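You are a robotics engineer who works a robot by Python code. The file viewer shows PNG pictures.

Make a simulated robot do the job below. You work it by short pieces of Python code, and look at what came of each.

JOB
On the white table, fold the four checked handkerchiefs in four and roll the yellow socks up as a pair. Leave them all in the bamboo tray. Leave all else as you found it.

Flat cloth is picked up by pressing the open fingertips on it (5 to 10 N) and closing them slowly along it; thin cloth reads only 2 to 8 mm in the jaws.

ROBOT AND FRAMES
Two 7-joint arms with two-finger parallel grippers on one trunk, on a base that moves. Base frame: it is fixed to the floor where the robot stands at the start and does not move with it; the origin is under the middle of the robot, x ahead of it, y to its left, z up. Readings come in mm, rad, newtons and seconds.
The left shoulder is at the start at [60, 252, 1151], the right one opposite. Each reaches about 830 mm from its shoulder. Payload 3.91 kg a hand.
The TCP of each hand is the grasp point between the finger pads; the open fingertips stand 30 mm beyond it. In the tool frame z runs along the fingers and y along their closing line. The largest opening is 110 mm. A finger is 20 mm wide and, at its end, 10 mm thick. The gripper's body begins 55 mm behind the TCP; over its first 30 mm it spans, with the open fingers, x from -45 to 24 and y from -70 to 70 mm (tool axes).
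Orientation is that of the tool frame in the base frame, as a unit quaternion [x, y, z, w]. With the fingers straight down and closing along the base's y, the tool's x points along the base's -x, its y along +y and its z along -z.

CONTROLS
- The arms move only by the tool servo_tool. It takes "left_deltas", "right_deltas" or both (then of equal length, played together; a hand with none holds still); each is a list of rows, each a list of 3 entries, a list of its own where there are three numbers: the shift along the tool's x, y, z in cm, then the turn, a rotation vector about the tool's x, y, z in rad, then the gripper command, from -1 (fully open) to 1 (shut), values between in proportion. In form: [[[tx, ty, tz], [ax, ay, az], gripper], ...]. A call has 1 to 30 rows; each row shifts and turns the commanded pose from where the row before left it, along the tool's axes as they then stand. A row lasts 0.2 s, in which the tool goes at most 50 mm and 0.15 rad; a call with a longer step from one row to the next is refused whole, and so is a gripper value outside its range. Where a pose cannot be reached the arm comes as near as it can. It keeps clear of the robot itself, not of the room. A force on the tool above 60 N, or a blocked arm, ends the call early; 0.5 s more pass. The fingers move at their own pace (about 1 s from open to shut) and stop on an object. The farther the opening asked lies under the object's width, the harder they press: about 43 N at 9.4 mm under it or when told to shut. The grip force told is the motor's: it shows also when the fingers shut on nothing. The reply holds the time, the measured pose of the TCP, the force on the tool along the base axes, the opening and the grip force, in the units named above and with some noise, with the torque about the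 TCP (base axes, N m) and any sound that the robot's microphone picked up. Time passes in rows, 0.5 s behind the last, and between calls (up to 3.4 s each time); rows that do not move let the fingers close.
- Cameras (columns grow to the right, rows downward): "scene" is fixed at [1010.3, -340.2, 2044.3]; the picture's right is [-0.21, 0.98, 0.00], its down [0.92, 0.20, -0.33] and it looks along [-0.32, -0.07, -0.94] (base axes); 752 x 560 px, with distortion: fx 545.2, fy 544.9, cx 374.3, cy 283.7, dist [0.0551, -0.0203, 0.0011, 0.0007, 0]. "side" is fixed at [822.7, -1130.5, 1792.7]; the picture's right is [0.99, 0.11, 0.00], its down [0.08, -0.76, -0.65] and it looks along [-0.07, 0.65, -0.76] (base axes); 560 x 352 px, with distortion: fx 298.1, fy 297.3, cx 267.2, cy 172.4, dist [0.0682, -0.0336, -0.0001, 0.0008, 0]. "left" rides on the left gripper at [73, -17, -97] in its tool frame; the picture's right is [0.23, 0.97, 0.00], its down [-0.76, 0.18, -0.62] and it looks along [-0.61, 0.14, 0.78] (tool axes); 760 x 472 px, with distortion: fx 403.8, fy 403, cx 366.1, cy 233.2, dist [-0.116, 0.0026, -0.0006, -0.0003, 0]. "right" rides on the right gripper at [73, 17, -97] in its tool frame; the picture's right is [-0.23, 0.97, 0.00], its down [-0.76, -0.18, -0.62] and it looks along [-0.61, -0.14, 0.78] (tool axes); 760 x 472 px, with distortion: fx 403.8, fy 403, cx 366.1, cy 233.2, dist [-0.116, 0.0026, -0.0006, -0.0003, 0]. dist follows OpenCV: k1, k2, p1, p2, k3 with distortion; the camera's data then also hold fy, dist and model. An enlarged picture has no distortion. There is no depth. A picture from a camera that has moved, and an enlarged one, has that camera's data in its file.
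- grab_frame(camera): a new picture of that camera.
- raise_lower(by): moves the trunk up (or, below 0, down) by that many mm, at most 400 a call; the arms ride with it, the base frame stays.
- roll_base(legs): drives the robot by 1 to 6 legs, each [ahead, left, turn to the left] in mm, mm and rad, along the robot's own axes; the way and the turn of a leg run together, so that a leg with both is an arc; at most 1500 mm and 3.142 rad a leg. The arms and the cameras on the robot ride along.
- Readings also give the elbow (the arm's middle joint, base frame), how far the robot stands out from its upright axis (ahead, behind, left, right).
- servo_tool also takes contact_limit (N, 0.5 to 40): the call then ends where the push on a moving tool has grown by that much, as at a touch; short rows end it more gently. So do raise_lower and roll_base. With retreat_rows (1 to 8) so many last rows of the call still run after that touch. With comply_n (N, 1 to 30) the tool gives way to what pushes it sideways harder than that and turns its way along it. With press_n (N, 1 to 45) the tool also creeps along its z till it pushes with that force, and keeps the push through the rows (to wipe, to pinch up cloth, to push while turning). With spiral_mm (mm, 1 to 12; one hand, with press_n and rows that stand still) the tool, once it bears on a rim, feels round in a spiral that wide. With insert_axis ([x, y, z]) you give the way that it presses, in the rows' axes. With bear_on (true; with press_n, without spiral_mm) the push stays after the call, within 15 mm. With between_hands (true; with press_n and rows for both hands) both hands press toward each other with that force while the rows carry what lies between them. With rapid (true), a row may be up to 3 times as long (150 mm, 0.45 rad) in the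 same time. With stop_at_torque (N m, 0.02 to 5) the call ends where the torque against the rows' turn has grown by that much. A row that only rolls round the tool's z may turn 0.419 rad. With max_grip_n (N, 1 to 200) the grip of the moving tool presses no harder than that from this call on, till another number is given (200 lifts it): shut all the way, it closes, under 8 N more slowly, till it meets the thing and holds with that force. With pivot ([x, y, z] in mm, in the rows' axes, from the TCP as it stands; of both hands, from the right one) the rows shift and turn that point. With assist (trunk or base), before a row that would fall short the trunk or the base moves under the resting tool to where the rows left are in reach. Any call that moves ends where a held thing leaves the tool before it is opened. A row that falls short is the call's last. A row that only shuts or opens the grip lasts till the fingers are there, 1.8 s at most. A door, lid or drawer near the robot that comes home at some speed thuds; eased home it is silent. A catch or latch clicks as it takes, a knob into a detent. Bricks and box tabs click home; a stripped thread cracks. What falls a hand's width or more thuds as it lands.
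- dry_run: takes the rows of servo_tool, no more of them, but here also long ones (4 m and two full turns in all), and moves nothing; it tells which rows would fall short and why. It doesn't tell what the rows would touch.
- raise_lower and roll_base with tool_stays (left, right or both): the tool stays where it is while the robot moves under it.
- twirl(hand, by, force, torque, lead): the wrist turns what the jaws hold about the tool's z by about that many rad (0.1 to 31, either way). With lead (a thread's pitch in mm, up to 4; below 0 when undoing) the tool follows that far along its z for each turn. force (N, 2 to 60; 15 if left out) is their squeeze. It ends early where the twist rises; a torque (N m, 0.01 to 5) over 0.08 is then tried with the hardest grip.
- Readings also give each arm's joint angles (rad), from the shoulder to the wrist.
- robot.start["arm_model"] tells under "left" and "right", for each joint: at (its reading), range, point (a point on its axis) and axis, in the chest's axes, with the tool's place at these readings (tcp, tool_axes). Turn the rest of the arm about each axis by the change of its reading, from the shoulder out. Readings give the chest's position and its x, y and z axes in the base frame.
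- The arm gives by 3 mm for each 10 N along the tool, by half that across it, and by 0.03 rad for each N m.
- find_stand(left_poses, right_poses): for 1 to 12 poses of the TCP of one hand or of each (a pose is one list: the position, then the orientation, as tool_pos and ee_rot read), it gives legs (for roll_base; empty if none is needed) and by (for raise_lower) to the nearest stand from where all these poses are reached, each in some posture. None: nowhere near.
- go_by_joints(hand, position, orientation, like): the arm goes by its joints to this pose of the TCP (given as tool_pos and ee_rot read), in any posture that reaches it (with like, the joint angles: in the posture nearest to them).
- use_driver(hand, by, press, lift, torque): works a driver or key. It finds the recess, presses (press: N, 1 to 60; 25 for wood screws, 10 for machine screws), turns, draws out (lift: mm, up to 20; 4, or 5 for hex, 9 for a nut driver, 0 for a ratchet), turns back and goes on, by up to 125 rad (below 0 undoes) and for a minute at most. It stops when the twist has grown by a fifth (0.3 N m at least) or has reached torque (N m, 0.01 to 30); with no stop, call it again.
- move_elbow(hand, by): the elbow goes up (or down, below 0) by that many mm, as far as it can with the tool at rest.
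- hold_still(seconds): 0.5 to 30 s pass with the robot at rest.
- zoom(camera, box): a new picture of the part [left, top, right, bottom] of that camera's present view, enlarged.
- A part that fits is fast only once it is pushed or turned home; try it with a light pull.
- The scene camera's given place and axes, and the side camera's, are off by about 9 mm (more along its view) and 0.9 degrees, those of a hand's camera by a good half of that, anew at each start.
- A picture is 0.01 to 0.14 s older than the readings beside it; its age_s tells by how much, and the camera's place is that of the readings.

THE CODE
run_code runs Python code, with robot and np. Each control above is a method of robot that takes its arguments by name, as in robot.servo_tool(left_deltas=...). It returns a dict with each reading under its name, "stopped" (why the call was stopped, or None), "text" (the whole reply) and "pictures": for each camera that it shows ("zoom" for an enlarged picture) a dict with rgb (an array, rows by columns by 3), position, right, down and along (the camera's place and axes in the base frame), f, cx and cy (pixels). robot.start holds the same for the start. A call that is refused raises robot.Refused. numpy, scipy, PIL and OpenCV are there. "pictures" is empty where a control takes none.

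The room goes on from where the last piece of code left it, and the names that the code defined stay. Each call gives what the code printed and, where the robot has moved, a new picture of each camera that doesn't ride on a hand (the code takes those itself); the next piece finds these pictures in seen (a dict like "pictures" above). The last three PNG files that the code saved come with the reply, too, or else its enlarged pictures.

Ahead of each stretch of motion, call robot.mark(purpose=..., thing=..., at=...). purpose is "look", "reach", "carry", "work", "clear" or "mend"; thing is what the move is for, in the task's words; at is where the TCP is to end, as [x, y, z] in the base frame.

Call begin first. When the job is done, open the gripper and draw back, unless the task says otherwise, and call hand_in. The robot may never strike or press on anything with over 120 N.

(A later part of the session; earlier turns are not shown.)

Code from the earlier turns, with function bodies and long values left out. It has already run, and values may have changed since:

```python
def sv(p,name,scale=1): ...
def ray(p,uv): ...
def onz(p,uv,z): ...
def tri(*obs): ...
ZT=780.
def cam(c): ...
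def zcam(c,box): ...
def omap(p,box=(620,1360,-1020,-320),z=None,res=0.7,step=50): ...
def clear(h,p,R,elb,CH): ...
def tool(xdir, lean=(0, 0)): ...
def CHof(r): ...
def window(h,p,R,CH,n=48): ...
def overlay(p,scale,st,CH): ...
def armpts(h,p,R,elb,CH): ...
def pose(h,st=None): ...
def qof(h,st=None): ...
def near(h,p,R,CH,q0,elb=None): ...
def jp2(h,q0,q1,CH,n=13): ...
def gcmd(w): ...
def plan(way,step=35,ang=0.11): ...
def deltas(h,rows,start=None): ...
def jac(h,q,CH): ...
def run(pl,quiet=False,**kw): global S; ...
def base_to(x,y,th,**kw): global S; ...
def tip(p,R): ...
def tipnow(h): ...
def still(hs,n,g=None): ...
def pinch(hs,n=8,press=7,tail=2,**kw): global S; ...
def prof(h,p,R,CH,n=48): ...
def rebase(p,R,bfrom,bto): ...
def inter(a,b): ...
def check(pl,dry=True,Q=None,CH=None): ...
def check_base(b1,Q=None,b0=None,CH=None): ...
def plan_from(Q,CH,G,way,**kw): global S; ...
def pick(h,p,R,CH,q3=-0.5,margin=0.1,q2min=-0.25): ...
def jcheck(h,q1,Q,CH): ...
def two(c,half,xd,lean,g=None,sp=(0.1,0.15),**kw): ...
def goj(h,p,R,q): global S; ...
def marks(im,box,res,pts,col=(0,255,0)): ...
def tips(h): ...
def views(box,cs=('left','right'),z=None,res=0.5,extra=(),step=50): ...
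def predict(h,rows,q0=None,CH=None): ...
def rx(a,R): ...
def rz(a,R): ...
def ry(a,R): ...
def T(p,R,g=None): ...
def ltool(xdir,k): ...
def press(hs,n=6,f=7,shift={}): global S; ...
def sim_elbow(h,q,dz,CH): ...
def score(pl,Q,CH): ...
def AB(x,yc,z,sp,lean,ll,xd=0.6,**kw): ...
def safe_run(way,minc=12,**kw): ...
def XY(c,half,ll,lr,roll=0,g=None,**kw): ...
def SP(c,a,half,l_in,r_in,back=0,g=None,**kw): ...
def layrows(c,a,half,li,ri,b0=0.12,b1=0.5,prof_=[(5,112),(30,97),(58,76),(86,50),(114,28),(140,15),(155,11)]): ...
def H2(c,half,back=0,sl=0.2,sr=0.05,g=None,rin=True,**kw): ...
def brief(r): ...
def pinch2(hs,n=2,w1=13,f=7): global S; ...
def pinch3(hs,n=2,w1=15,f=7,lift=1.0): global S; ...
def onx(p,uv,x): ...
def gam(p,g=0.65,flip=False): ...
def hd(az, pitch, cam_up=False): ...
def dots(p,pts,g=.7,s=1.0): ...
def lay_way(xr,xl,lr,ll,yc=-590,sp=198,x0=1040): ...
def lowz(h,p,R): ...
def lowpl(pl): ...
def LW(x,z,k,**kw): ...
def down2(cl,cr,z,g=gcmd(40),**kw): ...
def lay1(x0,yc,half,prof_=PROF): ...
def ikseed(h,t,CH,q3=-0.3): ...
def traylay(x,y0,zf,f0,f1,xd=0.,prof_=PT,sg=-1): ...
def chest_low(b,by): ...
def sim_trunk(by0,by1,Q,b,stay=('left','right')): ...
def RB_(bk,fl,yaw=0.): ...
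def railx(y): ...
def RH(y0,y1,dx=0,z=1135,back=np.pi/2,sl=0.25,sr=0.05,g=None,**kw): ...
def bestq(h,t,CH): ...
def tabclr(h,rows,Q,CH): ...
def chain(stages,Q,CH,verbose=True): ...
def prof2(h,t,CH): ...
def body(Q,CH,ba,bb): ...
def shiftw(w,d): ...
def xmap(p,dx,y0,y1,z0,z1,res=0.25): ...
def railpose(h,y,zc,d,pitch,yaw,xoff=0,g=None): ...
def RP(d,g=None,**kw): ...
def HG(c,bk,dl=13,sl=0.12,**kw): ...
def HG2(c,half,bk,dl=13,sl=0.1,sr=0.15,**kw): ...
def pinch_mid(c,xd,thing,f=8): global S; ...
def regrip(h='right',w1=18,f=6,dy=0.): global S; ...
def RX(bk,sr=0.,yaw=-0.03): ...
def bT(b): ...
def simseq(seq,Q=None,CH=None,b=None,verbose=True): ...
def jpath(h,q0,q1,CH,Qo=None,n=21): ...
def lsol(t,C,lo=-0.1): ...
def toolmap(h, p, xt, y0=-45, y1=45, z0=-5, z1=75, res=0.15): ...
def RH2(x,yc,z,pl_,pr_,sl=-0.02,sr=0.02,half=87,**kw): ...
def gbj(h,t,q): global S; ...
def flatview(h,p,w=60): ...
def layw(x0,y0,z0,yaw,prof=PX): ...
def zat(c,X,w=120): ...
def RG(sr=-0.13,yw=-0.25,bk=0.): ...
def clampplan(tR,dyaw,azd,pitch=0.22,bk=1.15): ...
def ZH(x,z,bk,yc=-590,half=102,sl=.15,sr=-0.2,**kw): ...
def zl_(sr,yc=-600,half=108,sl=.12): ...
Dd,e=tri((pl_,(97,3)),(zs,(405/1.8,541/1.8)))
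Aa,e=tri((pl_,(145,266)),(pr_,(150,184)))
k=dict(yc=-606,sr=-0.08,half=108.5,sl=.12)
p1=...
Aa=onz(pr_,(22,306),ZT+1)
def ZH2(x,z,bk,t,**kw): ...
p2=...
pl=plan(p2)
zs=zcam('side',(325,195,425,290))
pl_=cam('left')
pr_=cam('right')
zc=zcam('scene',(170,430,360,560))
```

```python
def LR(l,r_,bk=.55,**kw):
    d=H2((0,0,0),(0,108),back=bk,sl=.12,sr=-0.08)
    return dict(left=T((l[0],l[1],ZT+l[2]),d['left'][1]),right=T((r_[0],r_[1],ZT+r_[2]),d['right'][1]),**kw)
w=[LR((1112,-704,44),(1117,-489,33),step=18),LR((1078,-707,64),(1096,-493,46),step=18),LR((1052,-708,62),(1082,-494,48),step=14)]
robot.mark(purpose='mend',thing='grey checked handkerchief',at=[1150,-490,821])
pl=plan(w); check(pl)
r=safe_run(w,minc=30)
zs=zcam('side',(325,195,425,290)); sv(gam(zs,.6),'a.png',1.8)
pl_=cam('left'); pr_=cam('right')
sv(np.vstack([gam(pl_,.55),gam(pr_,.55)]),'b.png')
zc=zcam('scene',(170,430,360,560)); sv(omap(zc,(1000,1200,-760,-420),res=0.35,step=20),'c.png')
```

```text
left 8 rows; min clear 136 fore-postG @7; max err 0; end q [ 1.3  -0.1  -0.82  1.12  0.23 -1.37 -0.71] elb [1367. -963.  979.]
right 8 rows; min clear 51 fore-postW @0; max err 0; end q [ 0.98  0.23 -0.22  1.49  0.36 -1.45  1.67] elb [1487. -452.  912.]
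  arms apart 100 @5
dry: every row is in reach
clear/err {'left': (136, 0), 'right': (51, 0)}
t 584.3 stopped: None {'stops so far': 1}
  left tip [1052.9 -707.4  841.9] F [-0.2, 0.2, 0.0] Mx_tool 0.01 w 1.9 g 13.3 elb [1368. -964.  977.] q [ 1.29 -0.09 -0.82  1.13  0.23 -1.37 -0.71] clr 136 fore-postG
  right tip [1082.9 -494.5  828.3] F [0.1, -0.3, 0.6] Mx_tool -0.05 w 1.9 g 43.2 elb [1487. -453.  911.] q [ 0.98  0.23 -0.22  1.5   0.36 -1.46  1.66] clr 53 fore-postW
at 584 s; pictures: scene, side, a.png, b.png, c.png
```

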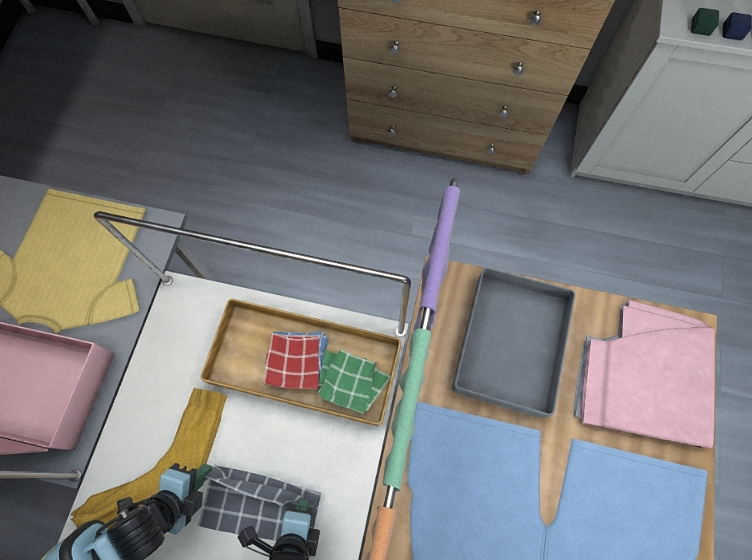

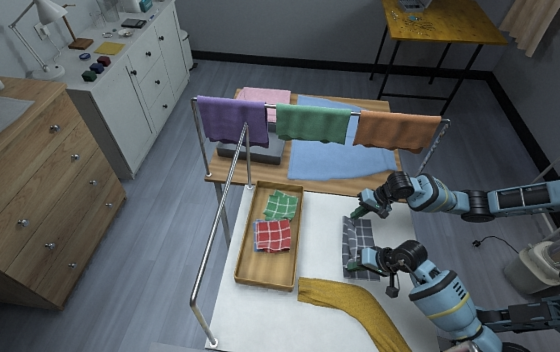

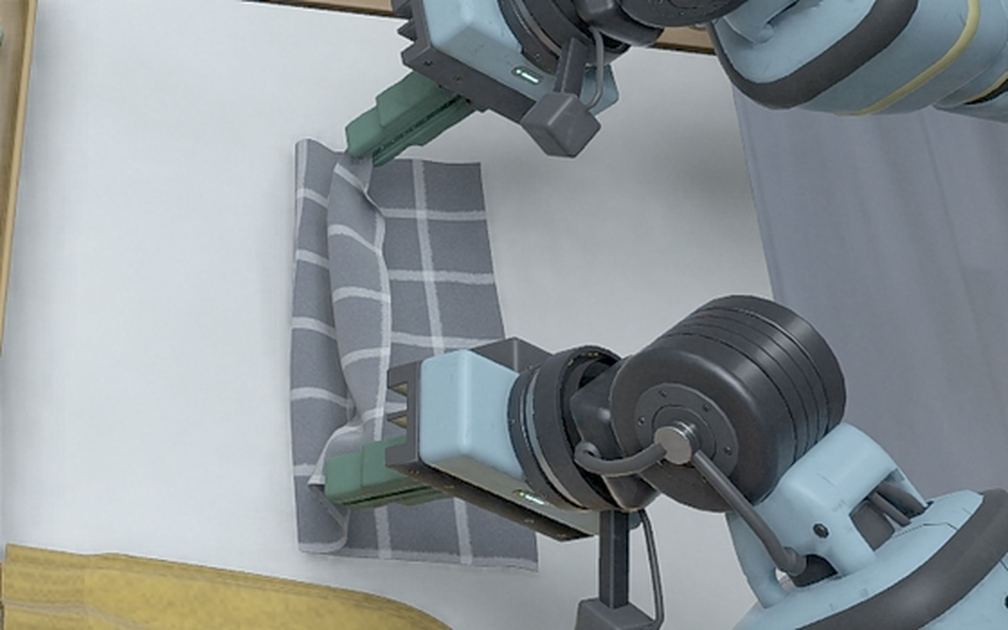

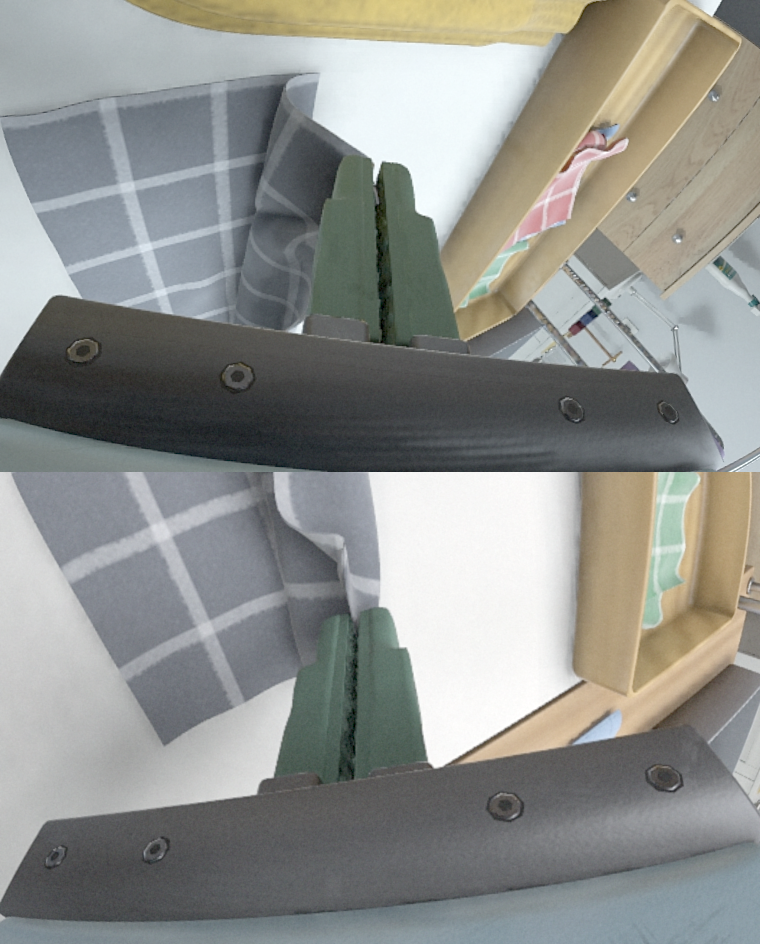

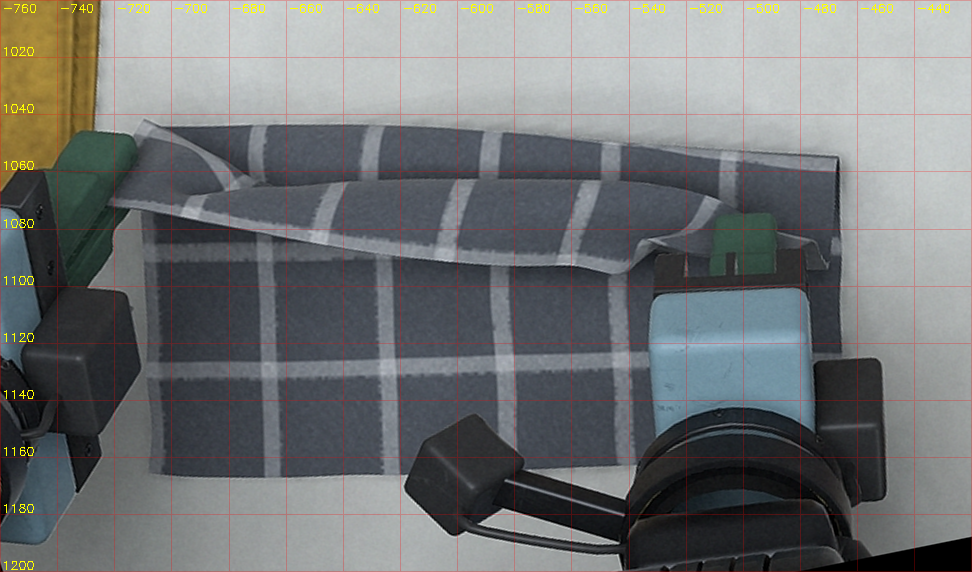

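```python
w=[LR((1058,-701,54),(1052,-494,56),step=14),LR((1072,-701,48),(1066,-493,49),step=14),LR((1098,-702,36),(1093,-492,37),step=14),LR((1120,-703,24),(1115,-491,24),step=12),LR((1134,-704,15),(1130,-490,15),step=9)]
robot.mark(purpose='work',thing='grey checked handkerchief',at=[1146,-488,821])
pl=plan(w); check(pl)
r=safe_run(w,minc=30)
zs=zcam('side',(325,195,425,290)); sv(gam(zs,.6),'a.png',1.8)
pl_=cam('left'); pr_=cam('right')
sv(np.vstack([gam(pl_,.55),gam(pr_,.55)]),'b.png')
zc=zcam('scene',(170,430,360,560)); sv(omap(zc,(1000,1200,-760,-420),res=0.35,step=20),'c.png')
```

```text
left 13 rows; min clear 138 fore-postG @0; max err 0; end q [ 1.09 -0.03 -0.91  1.4   0.12 -1.45 -0.58] elb [1411. -986.  923.]
right 13 rows; min clear 52 fore-postW @6; max err 0; end q [ 0.81  0.27 -0.19  1.65  0.36 -1.43  1.68] elb [1536. -445.  884.]
  arms apart 97 @2
dry: every row is in reach
clear/err {'left': (138, 0), 'right': (52, 0)}
t 587.3 stopped: None {'stops so far': 1}
  left tip [1134.3 -705.   796. ] F [-0.2, -0.1, -0.1] Mx_tool 0.01 w 1.9 g 12.5 elb [1411. -986.  923.] q [ 1.09 -0.03 -0.92  1.41  0.11 -1.46 -0.58] clr 179 fore-postG
  right tip [1129.9 -490.4  794.7] F [0.2, -0.3, 0.5] Mx_tool -0.07 w 1.9 g 43.0 elb [1536. -445.  884.] q [ 0.81  0.27 -0.2   1.65  0.36 -1.43  1.69] clr 60 fore-postW
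at 587 s; pictures: scene, side, a.png, b.png, c.png
```

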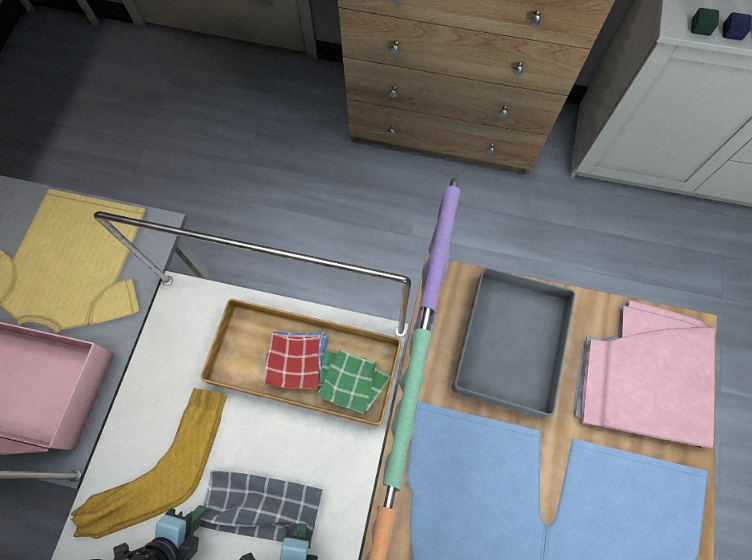

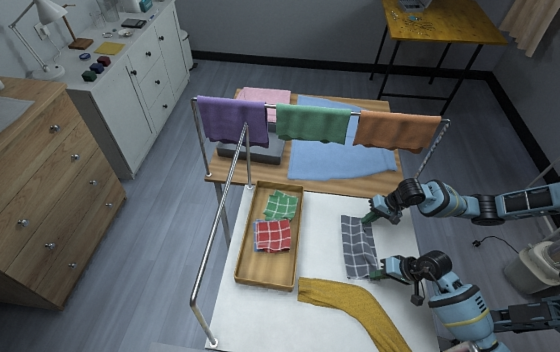

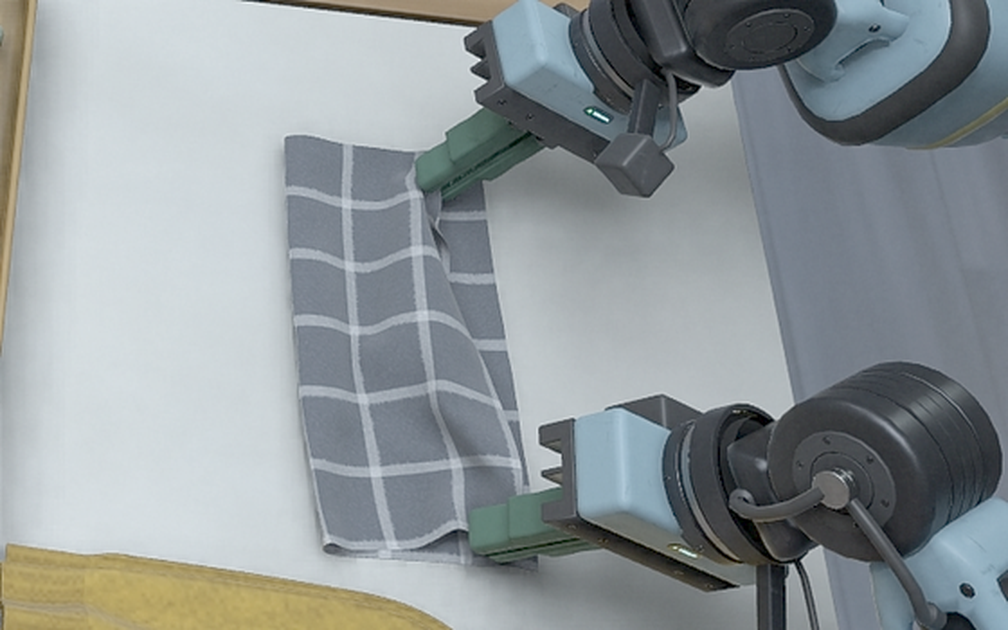

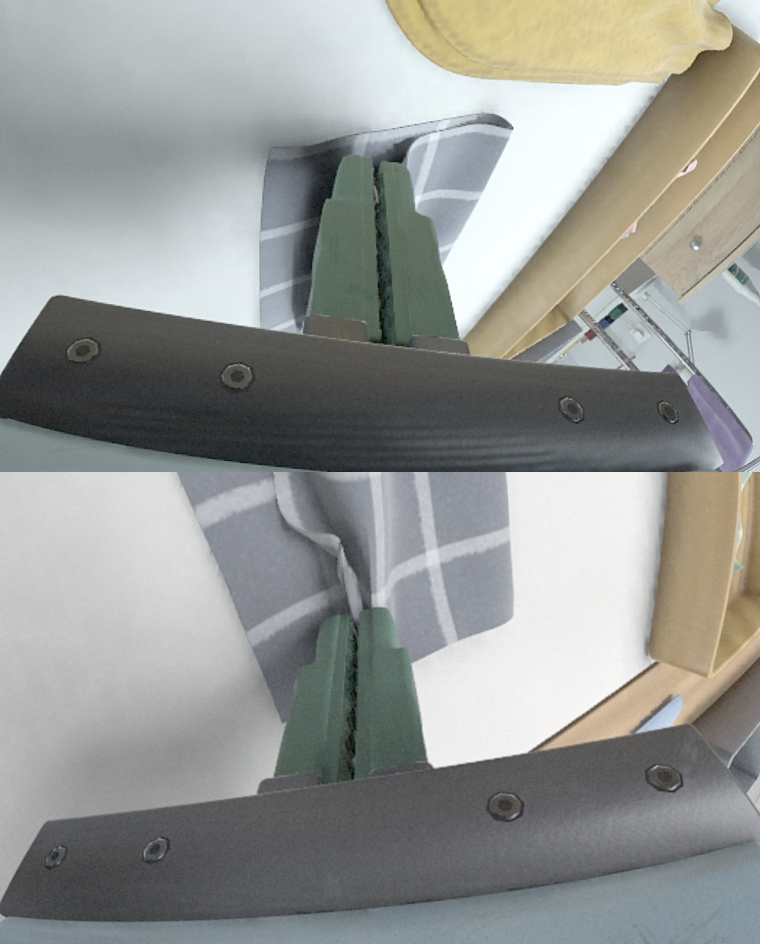

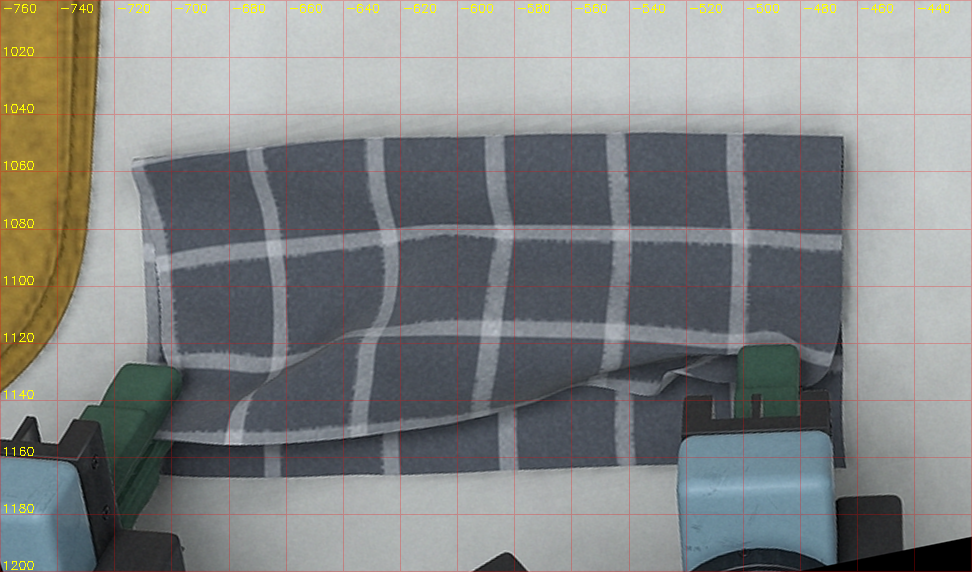

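```python
def LRg(l,r_,g,bk=.56,**kw):
    d=LR(l,r_,bk,**kw)
    for h in ['left','right']: d[h]=(d[h][0],d[h][1],g)
    return d
w=[LRg((1137,-705,16.5),(1133,-489,16.5),gcmd(11)),LRg((1143,-705,18),(1140,-487,18),gcmd(19),n=2),LRg((1166,-706,24),(1165,-484,22),None,step=9),LRg((1192,-708,48),(1192,-484,46),None,step=18)]
robot.mark(purpose='clear',thing='grey checked handkerchief',at=[float(v) for v in w[-1]['right'][0]])
pl=plan(w); check(pl)
r=safe_run(w,minc=30)
zs=zcam('side',(325,195,425,290)); sv(gam(zs,.6),'a.png',1.8)
pl_=cam('left'); pr_=cam('right')
sv(np.vstack([gam(pl_,.55),gam(pr_,.55)]),'b.png')
zc=zcam('scene',(170,430,360,560)); sv(omap(zc,(1000,1200,-760,-420),res=0.35,step=20),'c.png')
```

```text
left 9 rows; min clear 180 fore-postG @0; max err 0; end q [ 1.02 -0.   -0.95  1.68  0.07 -1.65 -0.53] elb [1428. -998.  907.]
right 9 rows; min clear 60 fore-postW @0; max err 0; end q [ 0.67  0.33 -0.14  1.95  0.4  -1.57  1.73] elb [1581. -427.  872.]
  arms apart 106 @0
dry: every row is in reach
clear/err {'left': (180, 0), 'right': (60, 0)}
t 589.6 stopped: None {'stops so far': 1}
  left tip [1191.9 -708.3  828. ] F [-0.5, 0.3, -0.2] Mx_tool 0.04 w 18.9 g 0.1 elb [1428. -999.  907.] q [ 1.02  0.   -0.94  1.68  0.08 -1.65 -0.53] clr 206 fore-postG
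  right tip [1192.6 -484.   825.9] F [0.2, -0.3, 0.3] Mx_tool -0.05 w 19.2 g 0.0 elb [1581. -429.  871.] q [ 0.67  0.32 -0.13  1.95  0.39 -1.57  1.72] clr 77 wrist-postW
at 590 s; pictures: scene, side, a.png, b.png, c.png
```

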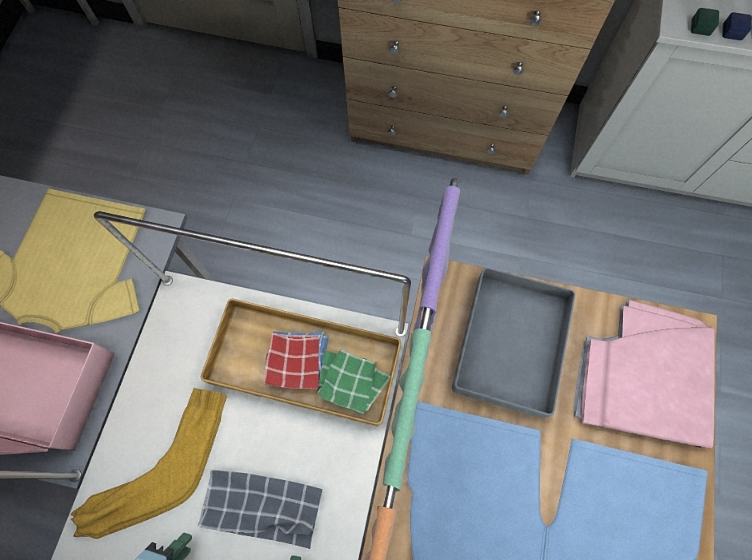

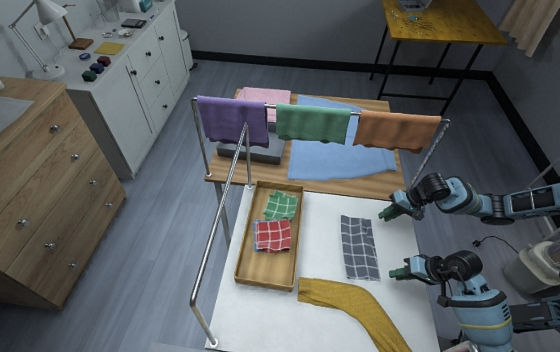

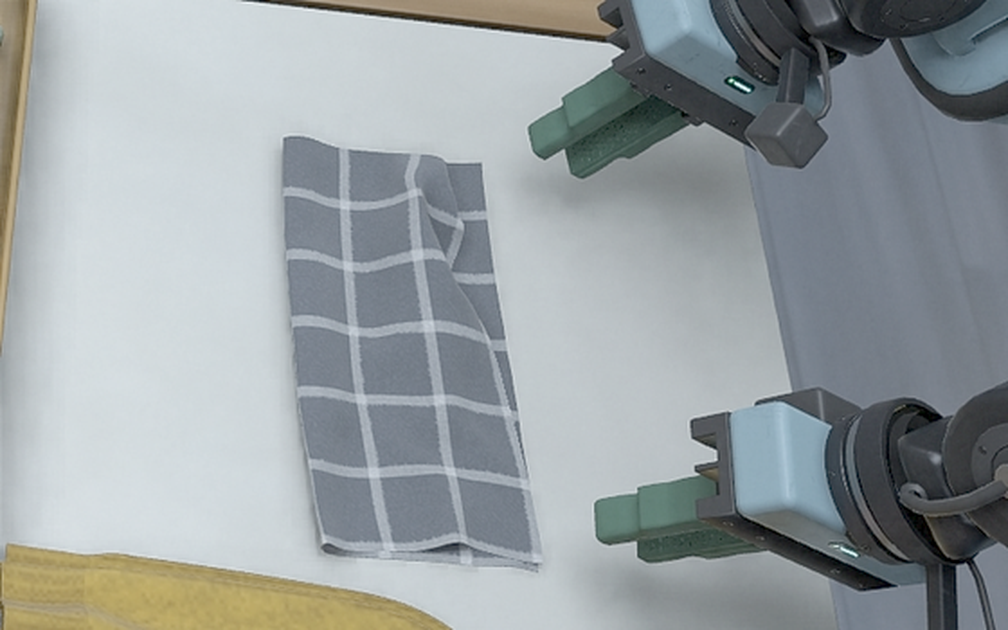

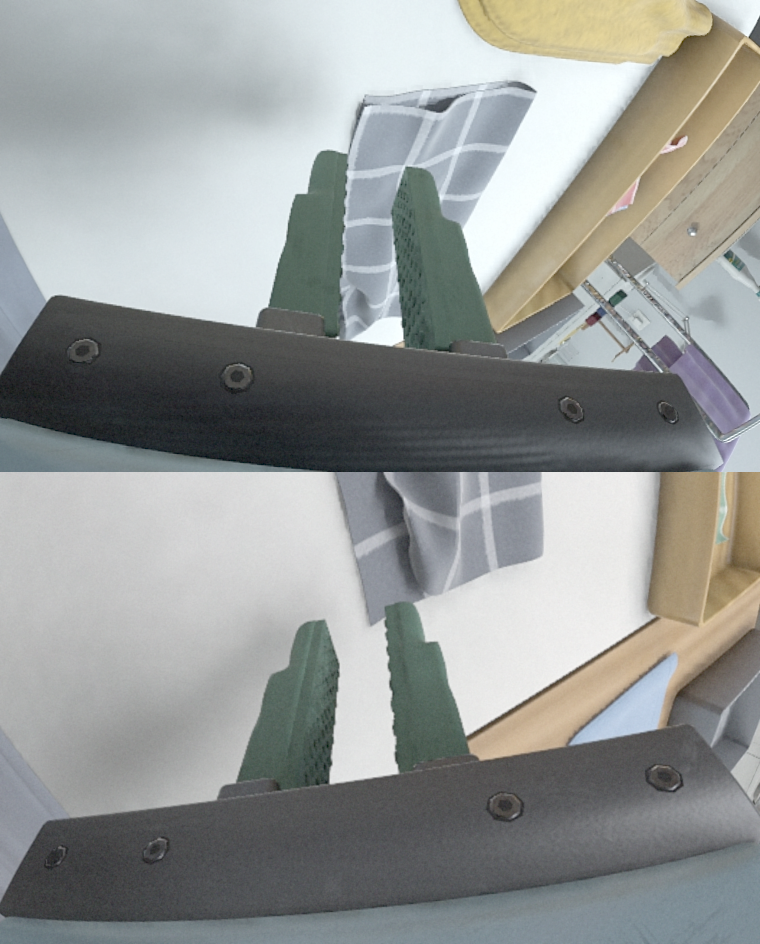

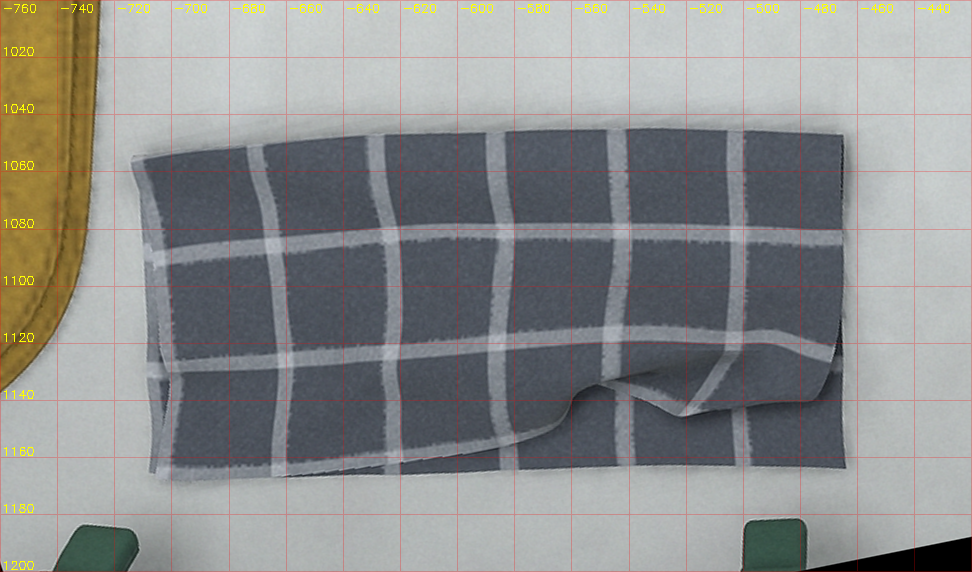

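```python
parkz=T((1346,-798,853),tool(-1.33,(-0.7,0.37)),gcmd(30))
go=[dict(left=T((1280,-760,850),tool(-1.42,(-0.62,0.25))),right=T((1160,-530,838),tool(-0.9,(-0.38,-0.02)),gcmd(38))),dict(left=parkz,right=T((1110,-586,826),tool(0.0,(-0.15,0)),gcmd(55)))]
dn=[dict(right=T((1106,-586,806),tool(0,(-0.06,0)))),dict(right=T((1104,-586,781),tool(0,(0,0))))]
lf=[dict(right=T((1096,-586,850),tool(0,(-0.09,0)))),dict(right=T((1085,-586,950),tool(0,(-0.18,0))))]
Q,C,bb=simseq([('go',go),('dn',dn),('lift',lf)])
pl=plan(go); check(pl)
```

```text
go       | l clr 211 hand-postG tab 146 err 0 q6min -1.67 q4 1.76-2.44 end q3 -1.02 q5 -0.31 q7 -0.14 | r clr 67 fore-postW tab 132 err 0 q6min -1.71 q4 1.26-1.93 end q3 -0.76 q5 0.66 q7 0.50 | apart 115 n 16
dn       | r clr 95 elbow-postW tab 150 err 0 q6min -1.69 q4 0.91-1.08 end q3 -0.78 q5 0.69 q7 0.39 | apart 238 n 2
lift     | r clr 73 elbow-postW tab 169 err 0 q6min -1.88 q4 1.03-1.24 end q3 -0.70 q5 0.72 q7 0.50 | apart 246 n 5
left 16 rows; min clear 211 fore-postG @0; max err 0; end q [ 0.48  0.41 -1.02  2.44 -0.31 -1.42 -0.14] elb [ 1579. -1147.   856.]
right 16 rows; min clear 68 fore-postW @4; max err 0; end q [ 1.31  0.25 -0.76  1.26  0.66 -1.71  0.5 ] elb [1416. -453.  984.]
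  arms apart 115 @0
dry: every row is in reach
at 590 s; pictures: scene, side
```

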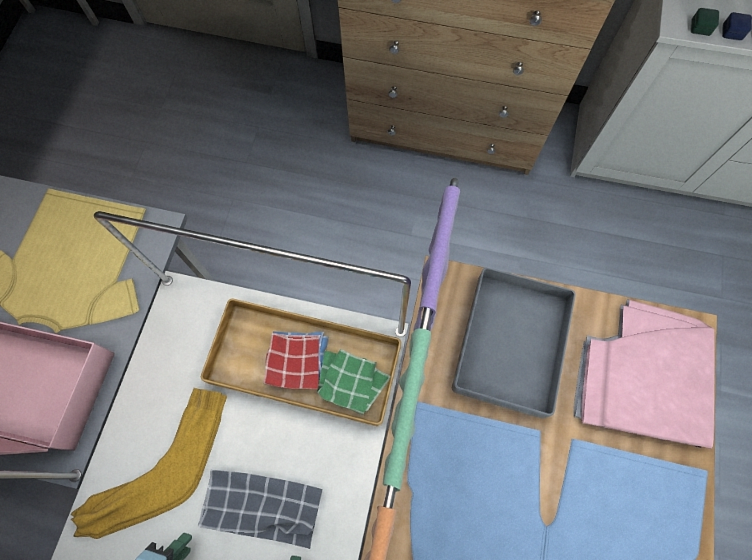

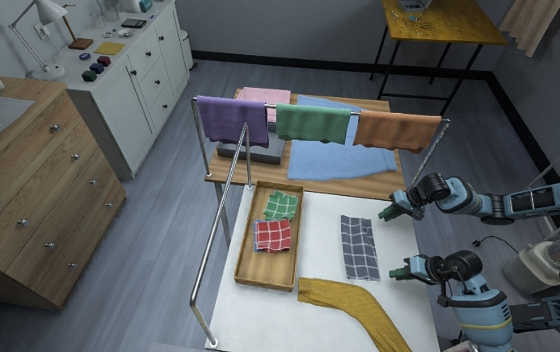

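```python
dn=[dict(right=T((1106,-586.5,808),tool(0,(-0.07,0))),step=15),dict(right=T((1104,-586.5,793),tool(0,(0,0))),step=10)]
robot.mark(purpose='reach',thing='grey checked handkerchief',at=[1104,-586,811])
r=safe_run(go+dn,minc=30)
zr=zcam('right',(200,40,540,260))
sv(gam(zr),'a.png'); sv(toolmap('right',zr,10,y0=-55,y1=55,z0=5,z1=60),'b.png')
sv(views((1040,1170,-660,-510),cs=('right',),res=0.2,z=ZT+5,step=10)[0],'c.png')
```

```text
clear/err {'left': (211, 0), 'right': (68, 0)}
t 594.0 stopped: None {'stops so far': 1}
  left tip [1345.7 -796.7  854. ] F [-0.3, 0.0, -0.3] Mx_tool 0.00 w 28.9 g 0.0 elb [ 1576. -1146.   857.] q [ 0.49  0.41 -1.03  2.44 -0.31 -1.43 -0.14] clr 269 hand-postG
  right tip [1103.3 -586.4  792.6] F [0.1, -0.2, 0.6] Mx_tool 0.01 w 56.2 g 0.1 elb [1396. -487. 1001.] q [ 1.38  0.14 -0.76  0.94  0.68 -1.68  0.39] clr 105 elbow-postW
at 594 s; pictures: scene, side, a.png, b.png, c.png
```

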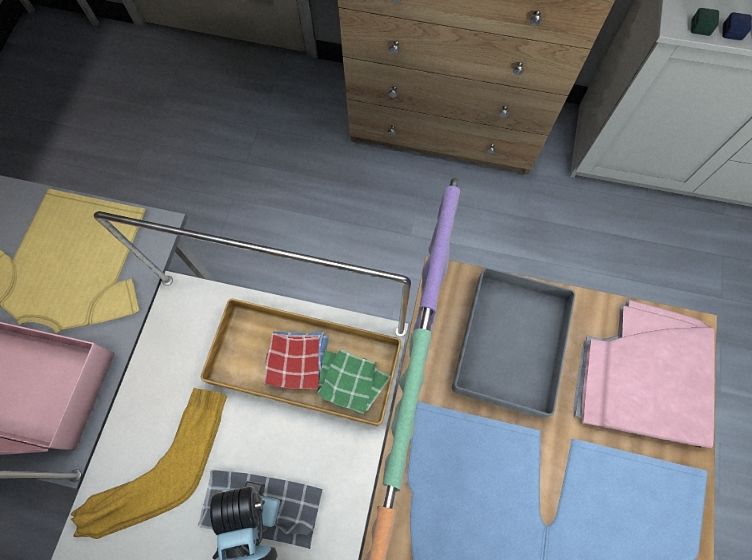

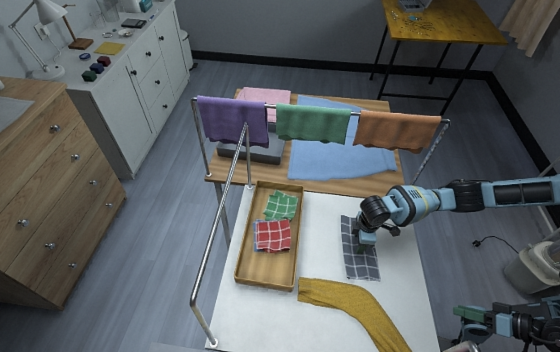

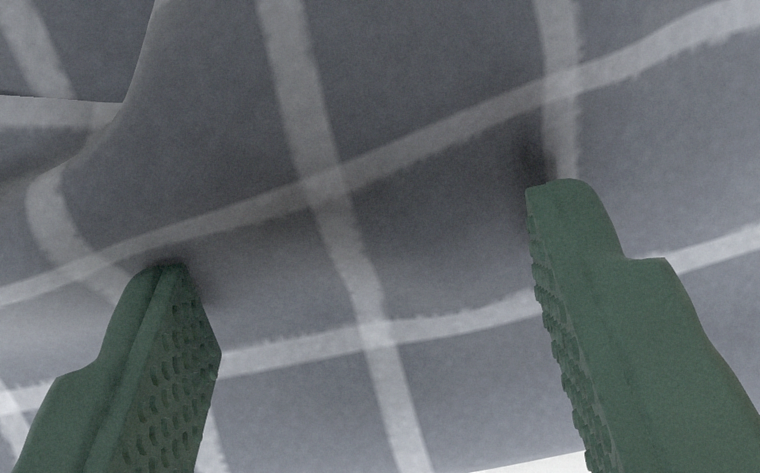

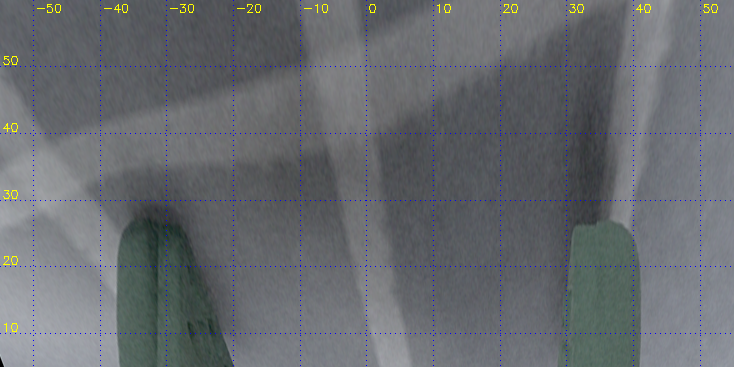

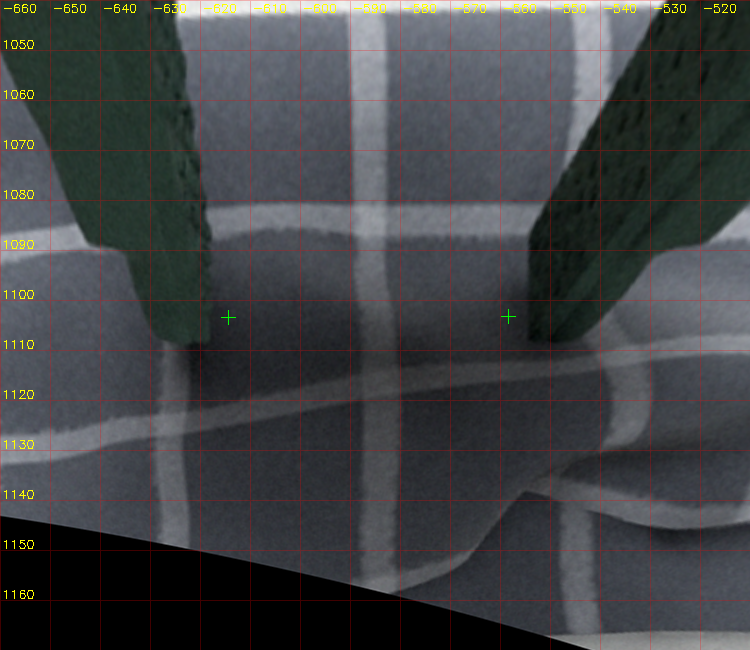

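```python
robot.mark(purpose='work',thing='grey checked handkerchief',at=[1104,-585,811])
r=press(['right'],n=4,f=8,shift={'right':(0,1.3,-6)})
zr=zcam('right',(200,40,540,260))
sv(gam(zr),'a.png'); sv(toolmap('right',zr,10,y0=-55,y1=55,z0=5,z1=60),'b.png')
zs=zcam('side',(325,195,425,290)); sv(gam(zs,.6),'c.png',1.8)
```

```text
t 595.5 stopped: None {'stops so far': 1}
  left tip [1346.3 -797.2  854. ] F [-0.3, 0.1, -0.3] Mx_tool -0.00 w 28.9 g 0.0 elb [ 1577. -1146.   857.] q [ 0.49  0.41 -1.03  2.44 -0.31 -1.43 -0.14] clr 270 hand-postG
  right tip [1102.2 -585.2  780.2] F [0.6, -0.2, 10.3] Mx_tool 0.10 w 54.4 g 0.0 elb [1396. -490.  999.] q [ 1.38  0.13 -0.76  0.9   0.67 -1.64  0.37] clr 107 elbow-postW
at 596 s; pictures: scene, side, a.png, b.png, c.png
```

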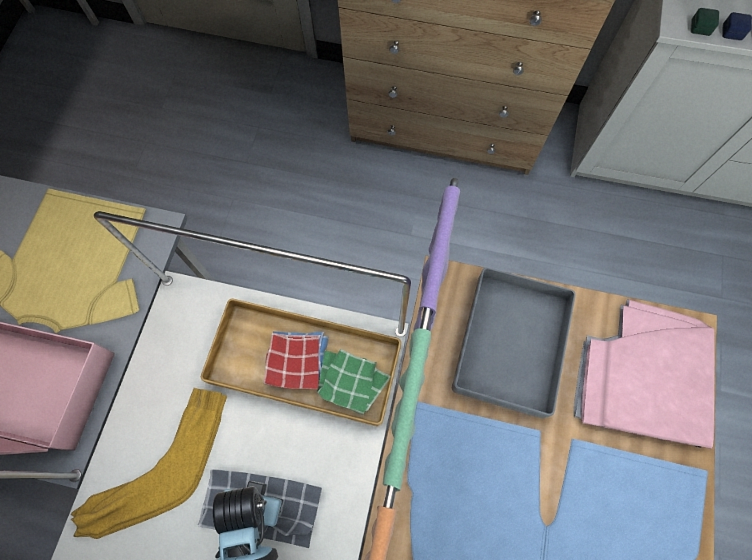

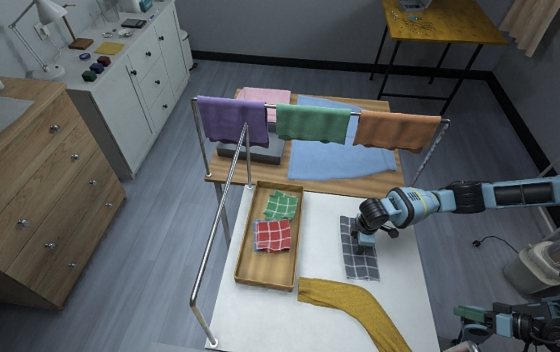

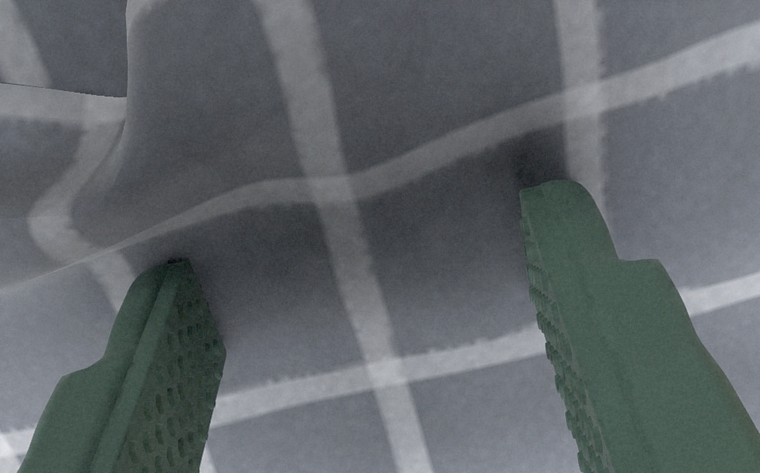

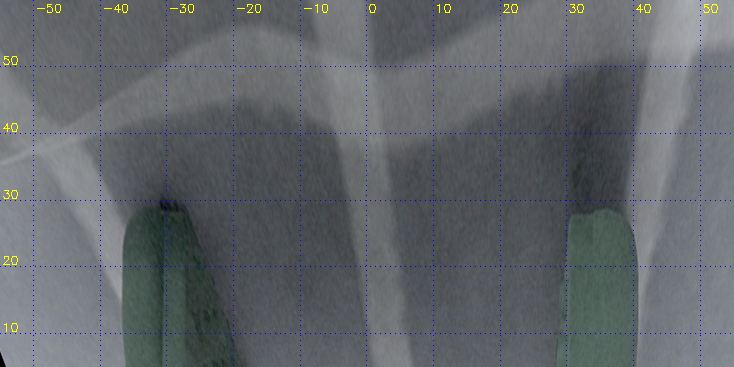

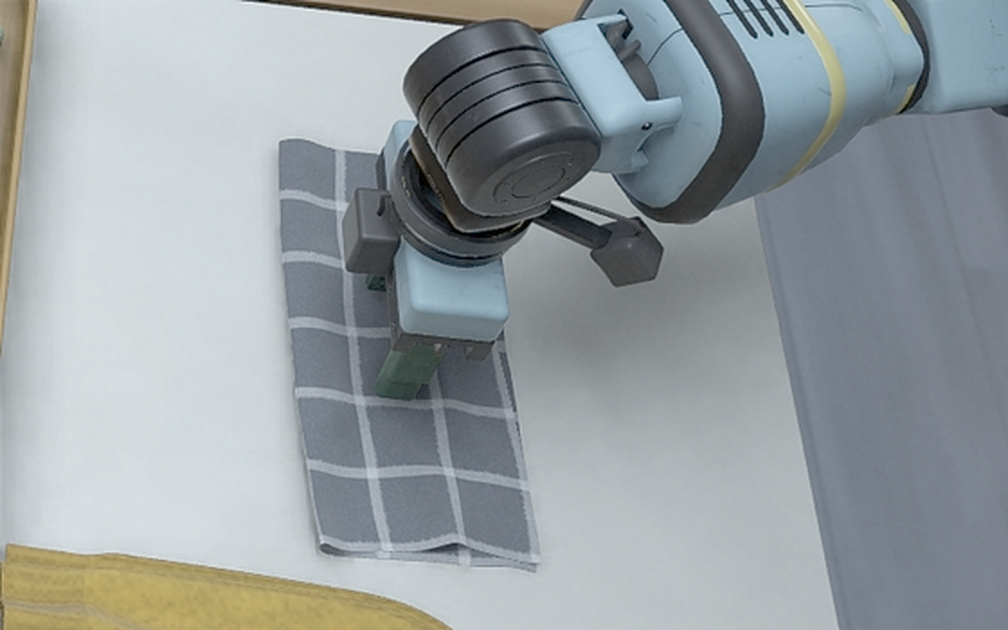

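```python
r=pinch3(['right'],n=7,w1=16,f=8)
zr=zcam('right',(200,30,540,250)); sv(gam(zr),'a.png')
zs=zcam('side',(325,195,425,290)); sv(gam(zs,.6),'c.png',1.8)
```

```text
slow: 603.2 [(14.1, 1.8)]
t 604.8 stopped: None {'stops so far': 1}
  left tip [1346.1 -797.1  854.3] F [-0.3, 0.1, -0.3] Mx_tool -0.01 w 28.9 g 0.0 elb [ 1576. -1146.   857.] q [ 0.49  0.41 -1.03  2.44 -0.31 -1.43 -0.14] clr 270 hand-postG
  right tip [1102.2 -585.   780.3] F [0.4, 0.7, 7.8] Mx_tool 0.06 w 2.2 g 42.7 elb [1397. -490.  998.] q [ 1.37  0.13 -0.76  0.91  0.67 -1.65  0.37] clr 108 elbow-postW
at 605 s; pictures: scene, side, a.png, c.png
```

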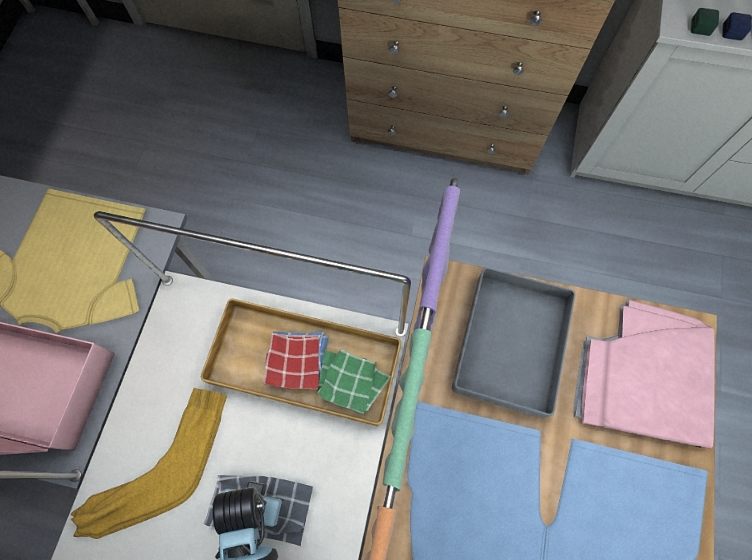

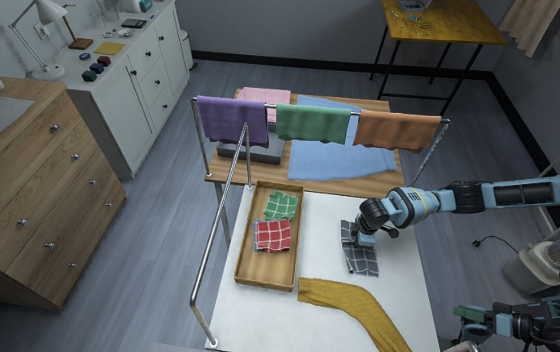

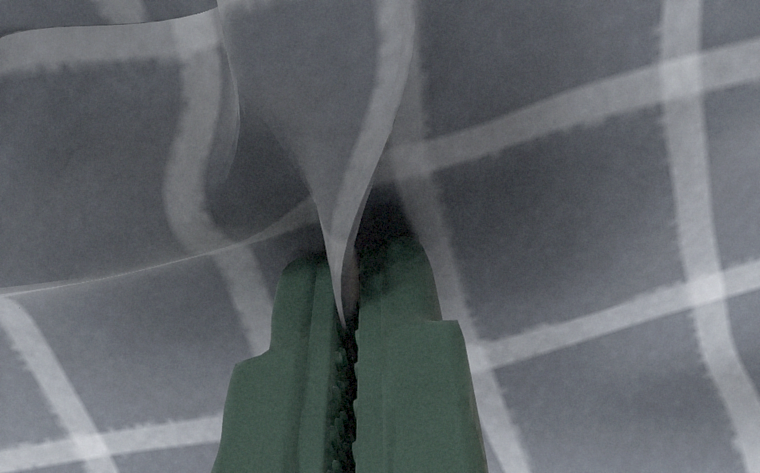

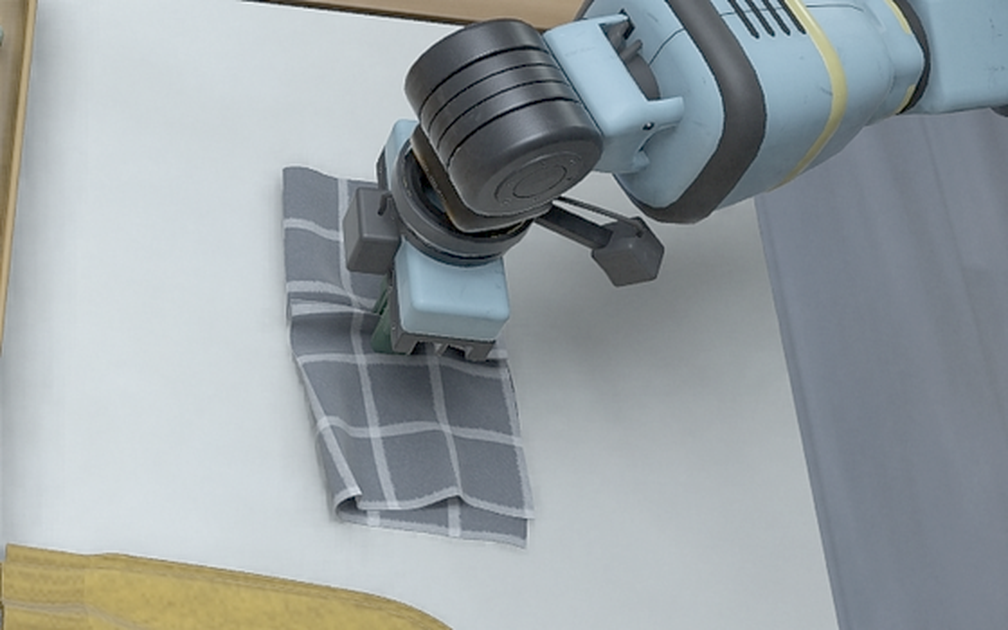

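```python
lf=[dict(right=T((1102,-585,800),tool(0,(-0.02,0))),step=7),dict(right=T((1099,-585,850),tool(0,(-0.09,0))),step=13),dict(right=T((1092,-585,895),tool(0,(-0.15,0))),step=16),dict(right=T((1070,-590,950),tool(0,(-0.19,0))),step=22)]
pl=plan(lf); check(pl)
robot.mark(purpose='work',thing='grey checked handkerchief',at=[float(v) for v in lf[-1]['right'][0]])
r=safe_run(lf,minc=30)
pz=zcam('side',(315,175,405,265)); sv(gam(pz),'b.png',1.7)
sv(np.vstack([gam(zat('left',(1070,-590,900),230),.55),gam(cam('right'))]),'a.png')
zc=zcam('scene',(200,440,330,560)); sv(gam(zc),'c.png')
```

```text
right 13 rows; min clear 81 elbow-postW @10; max err 0; end q [ 1.55  0.17 -0.69  1.15  0.69 -1.84  0.46] elb [1374. -473. 1053.]
  arms apart 238 @0
dry: every row is in reach
clear/err {'right': (81, 0)}
t 607.9 stopped: None {'stops so far': 1}
  left tip [1345.5 -797.   854.4] F [-0.3, 0.4, -0.2] Mx_tool -0.02 w 28.9 g 0.1 elb [ 1576. -1146.   857.] q [ 0.49  0.41 -1.03  2.44 -0.31 -1.43 -0.14] clr 269 hand-postG
  right tip [1069.4 -589.3  947.7] F [0.1, -0.3, 0.3] Mx_tool 0.05 w 2.2 g 43.1 elb [1374. -475. 1051.] q [ 1.54  0.17 -0.67  1.15  0.67 -1.85  0.45] clr 84 elbow-postW
at 609 s; pictures: scene, side, b.png, a.png, c.png
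```

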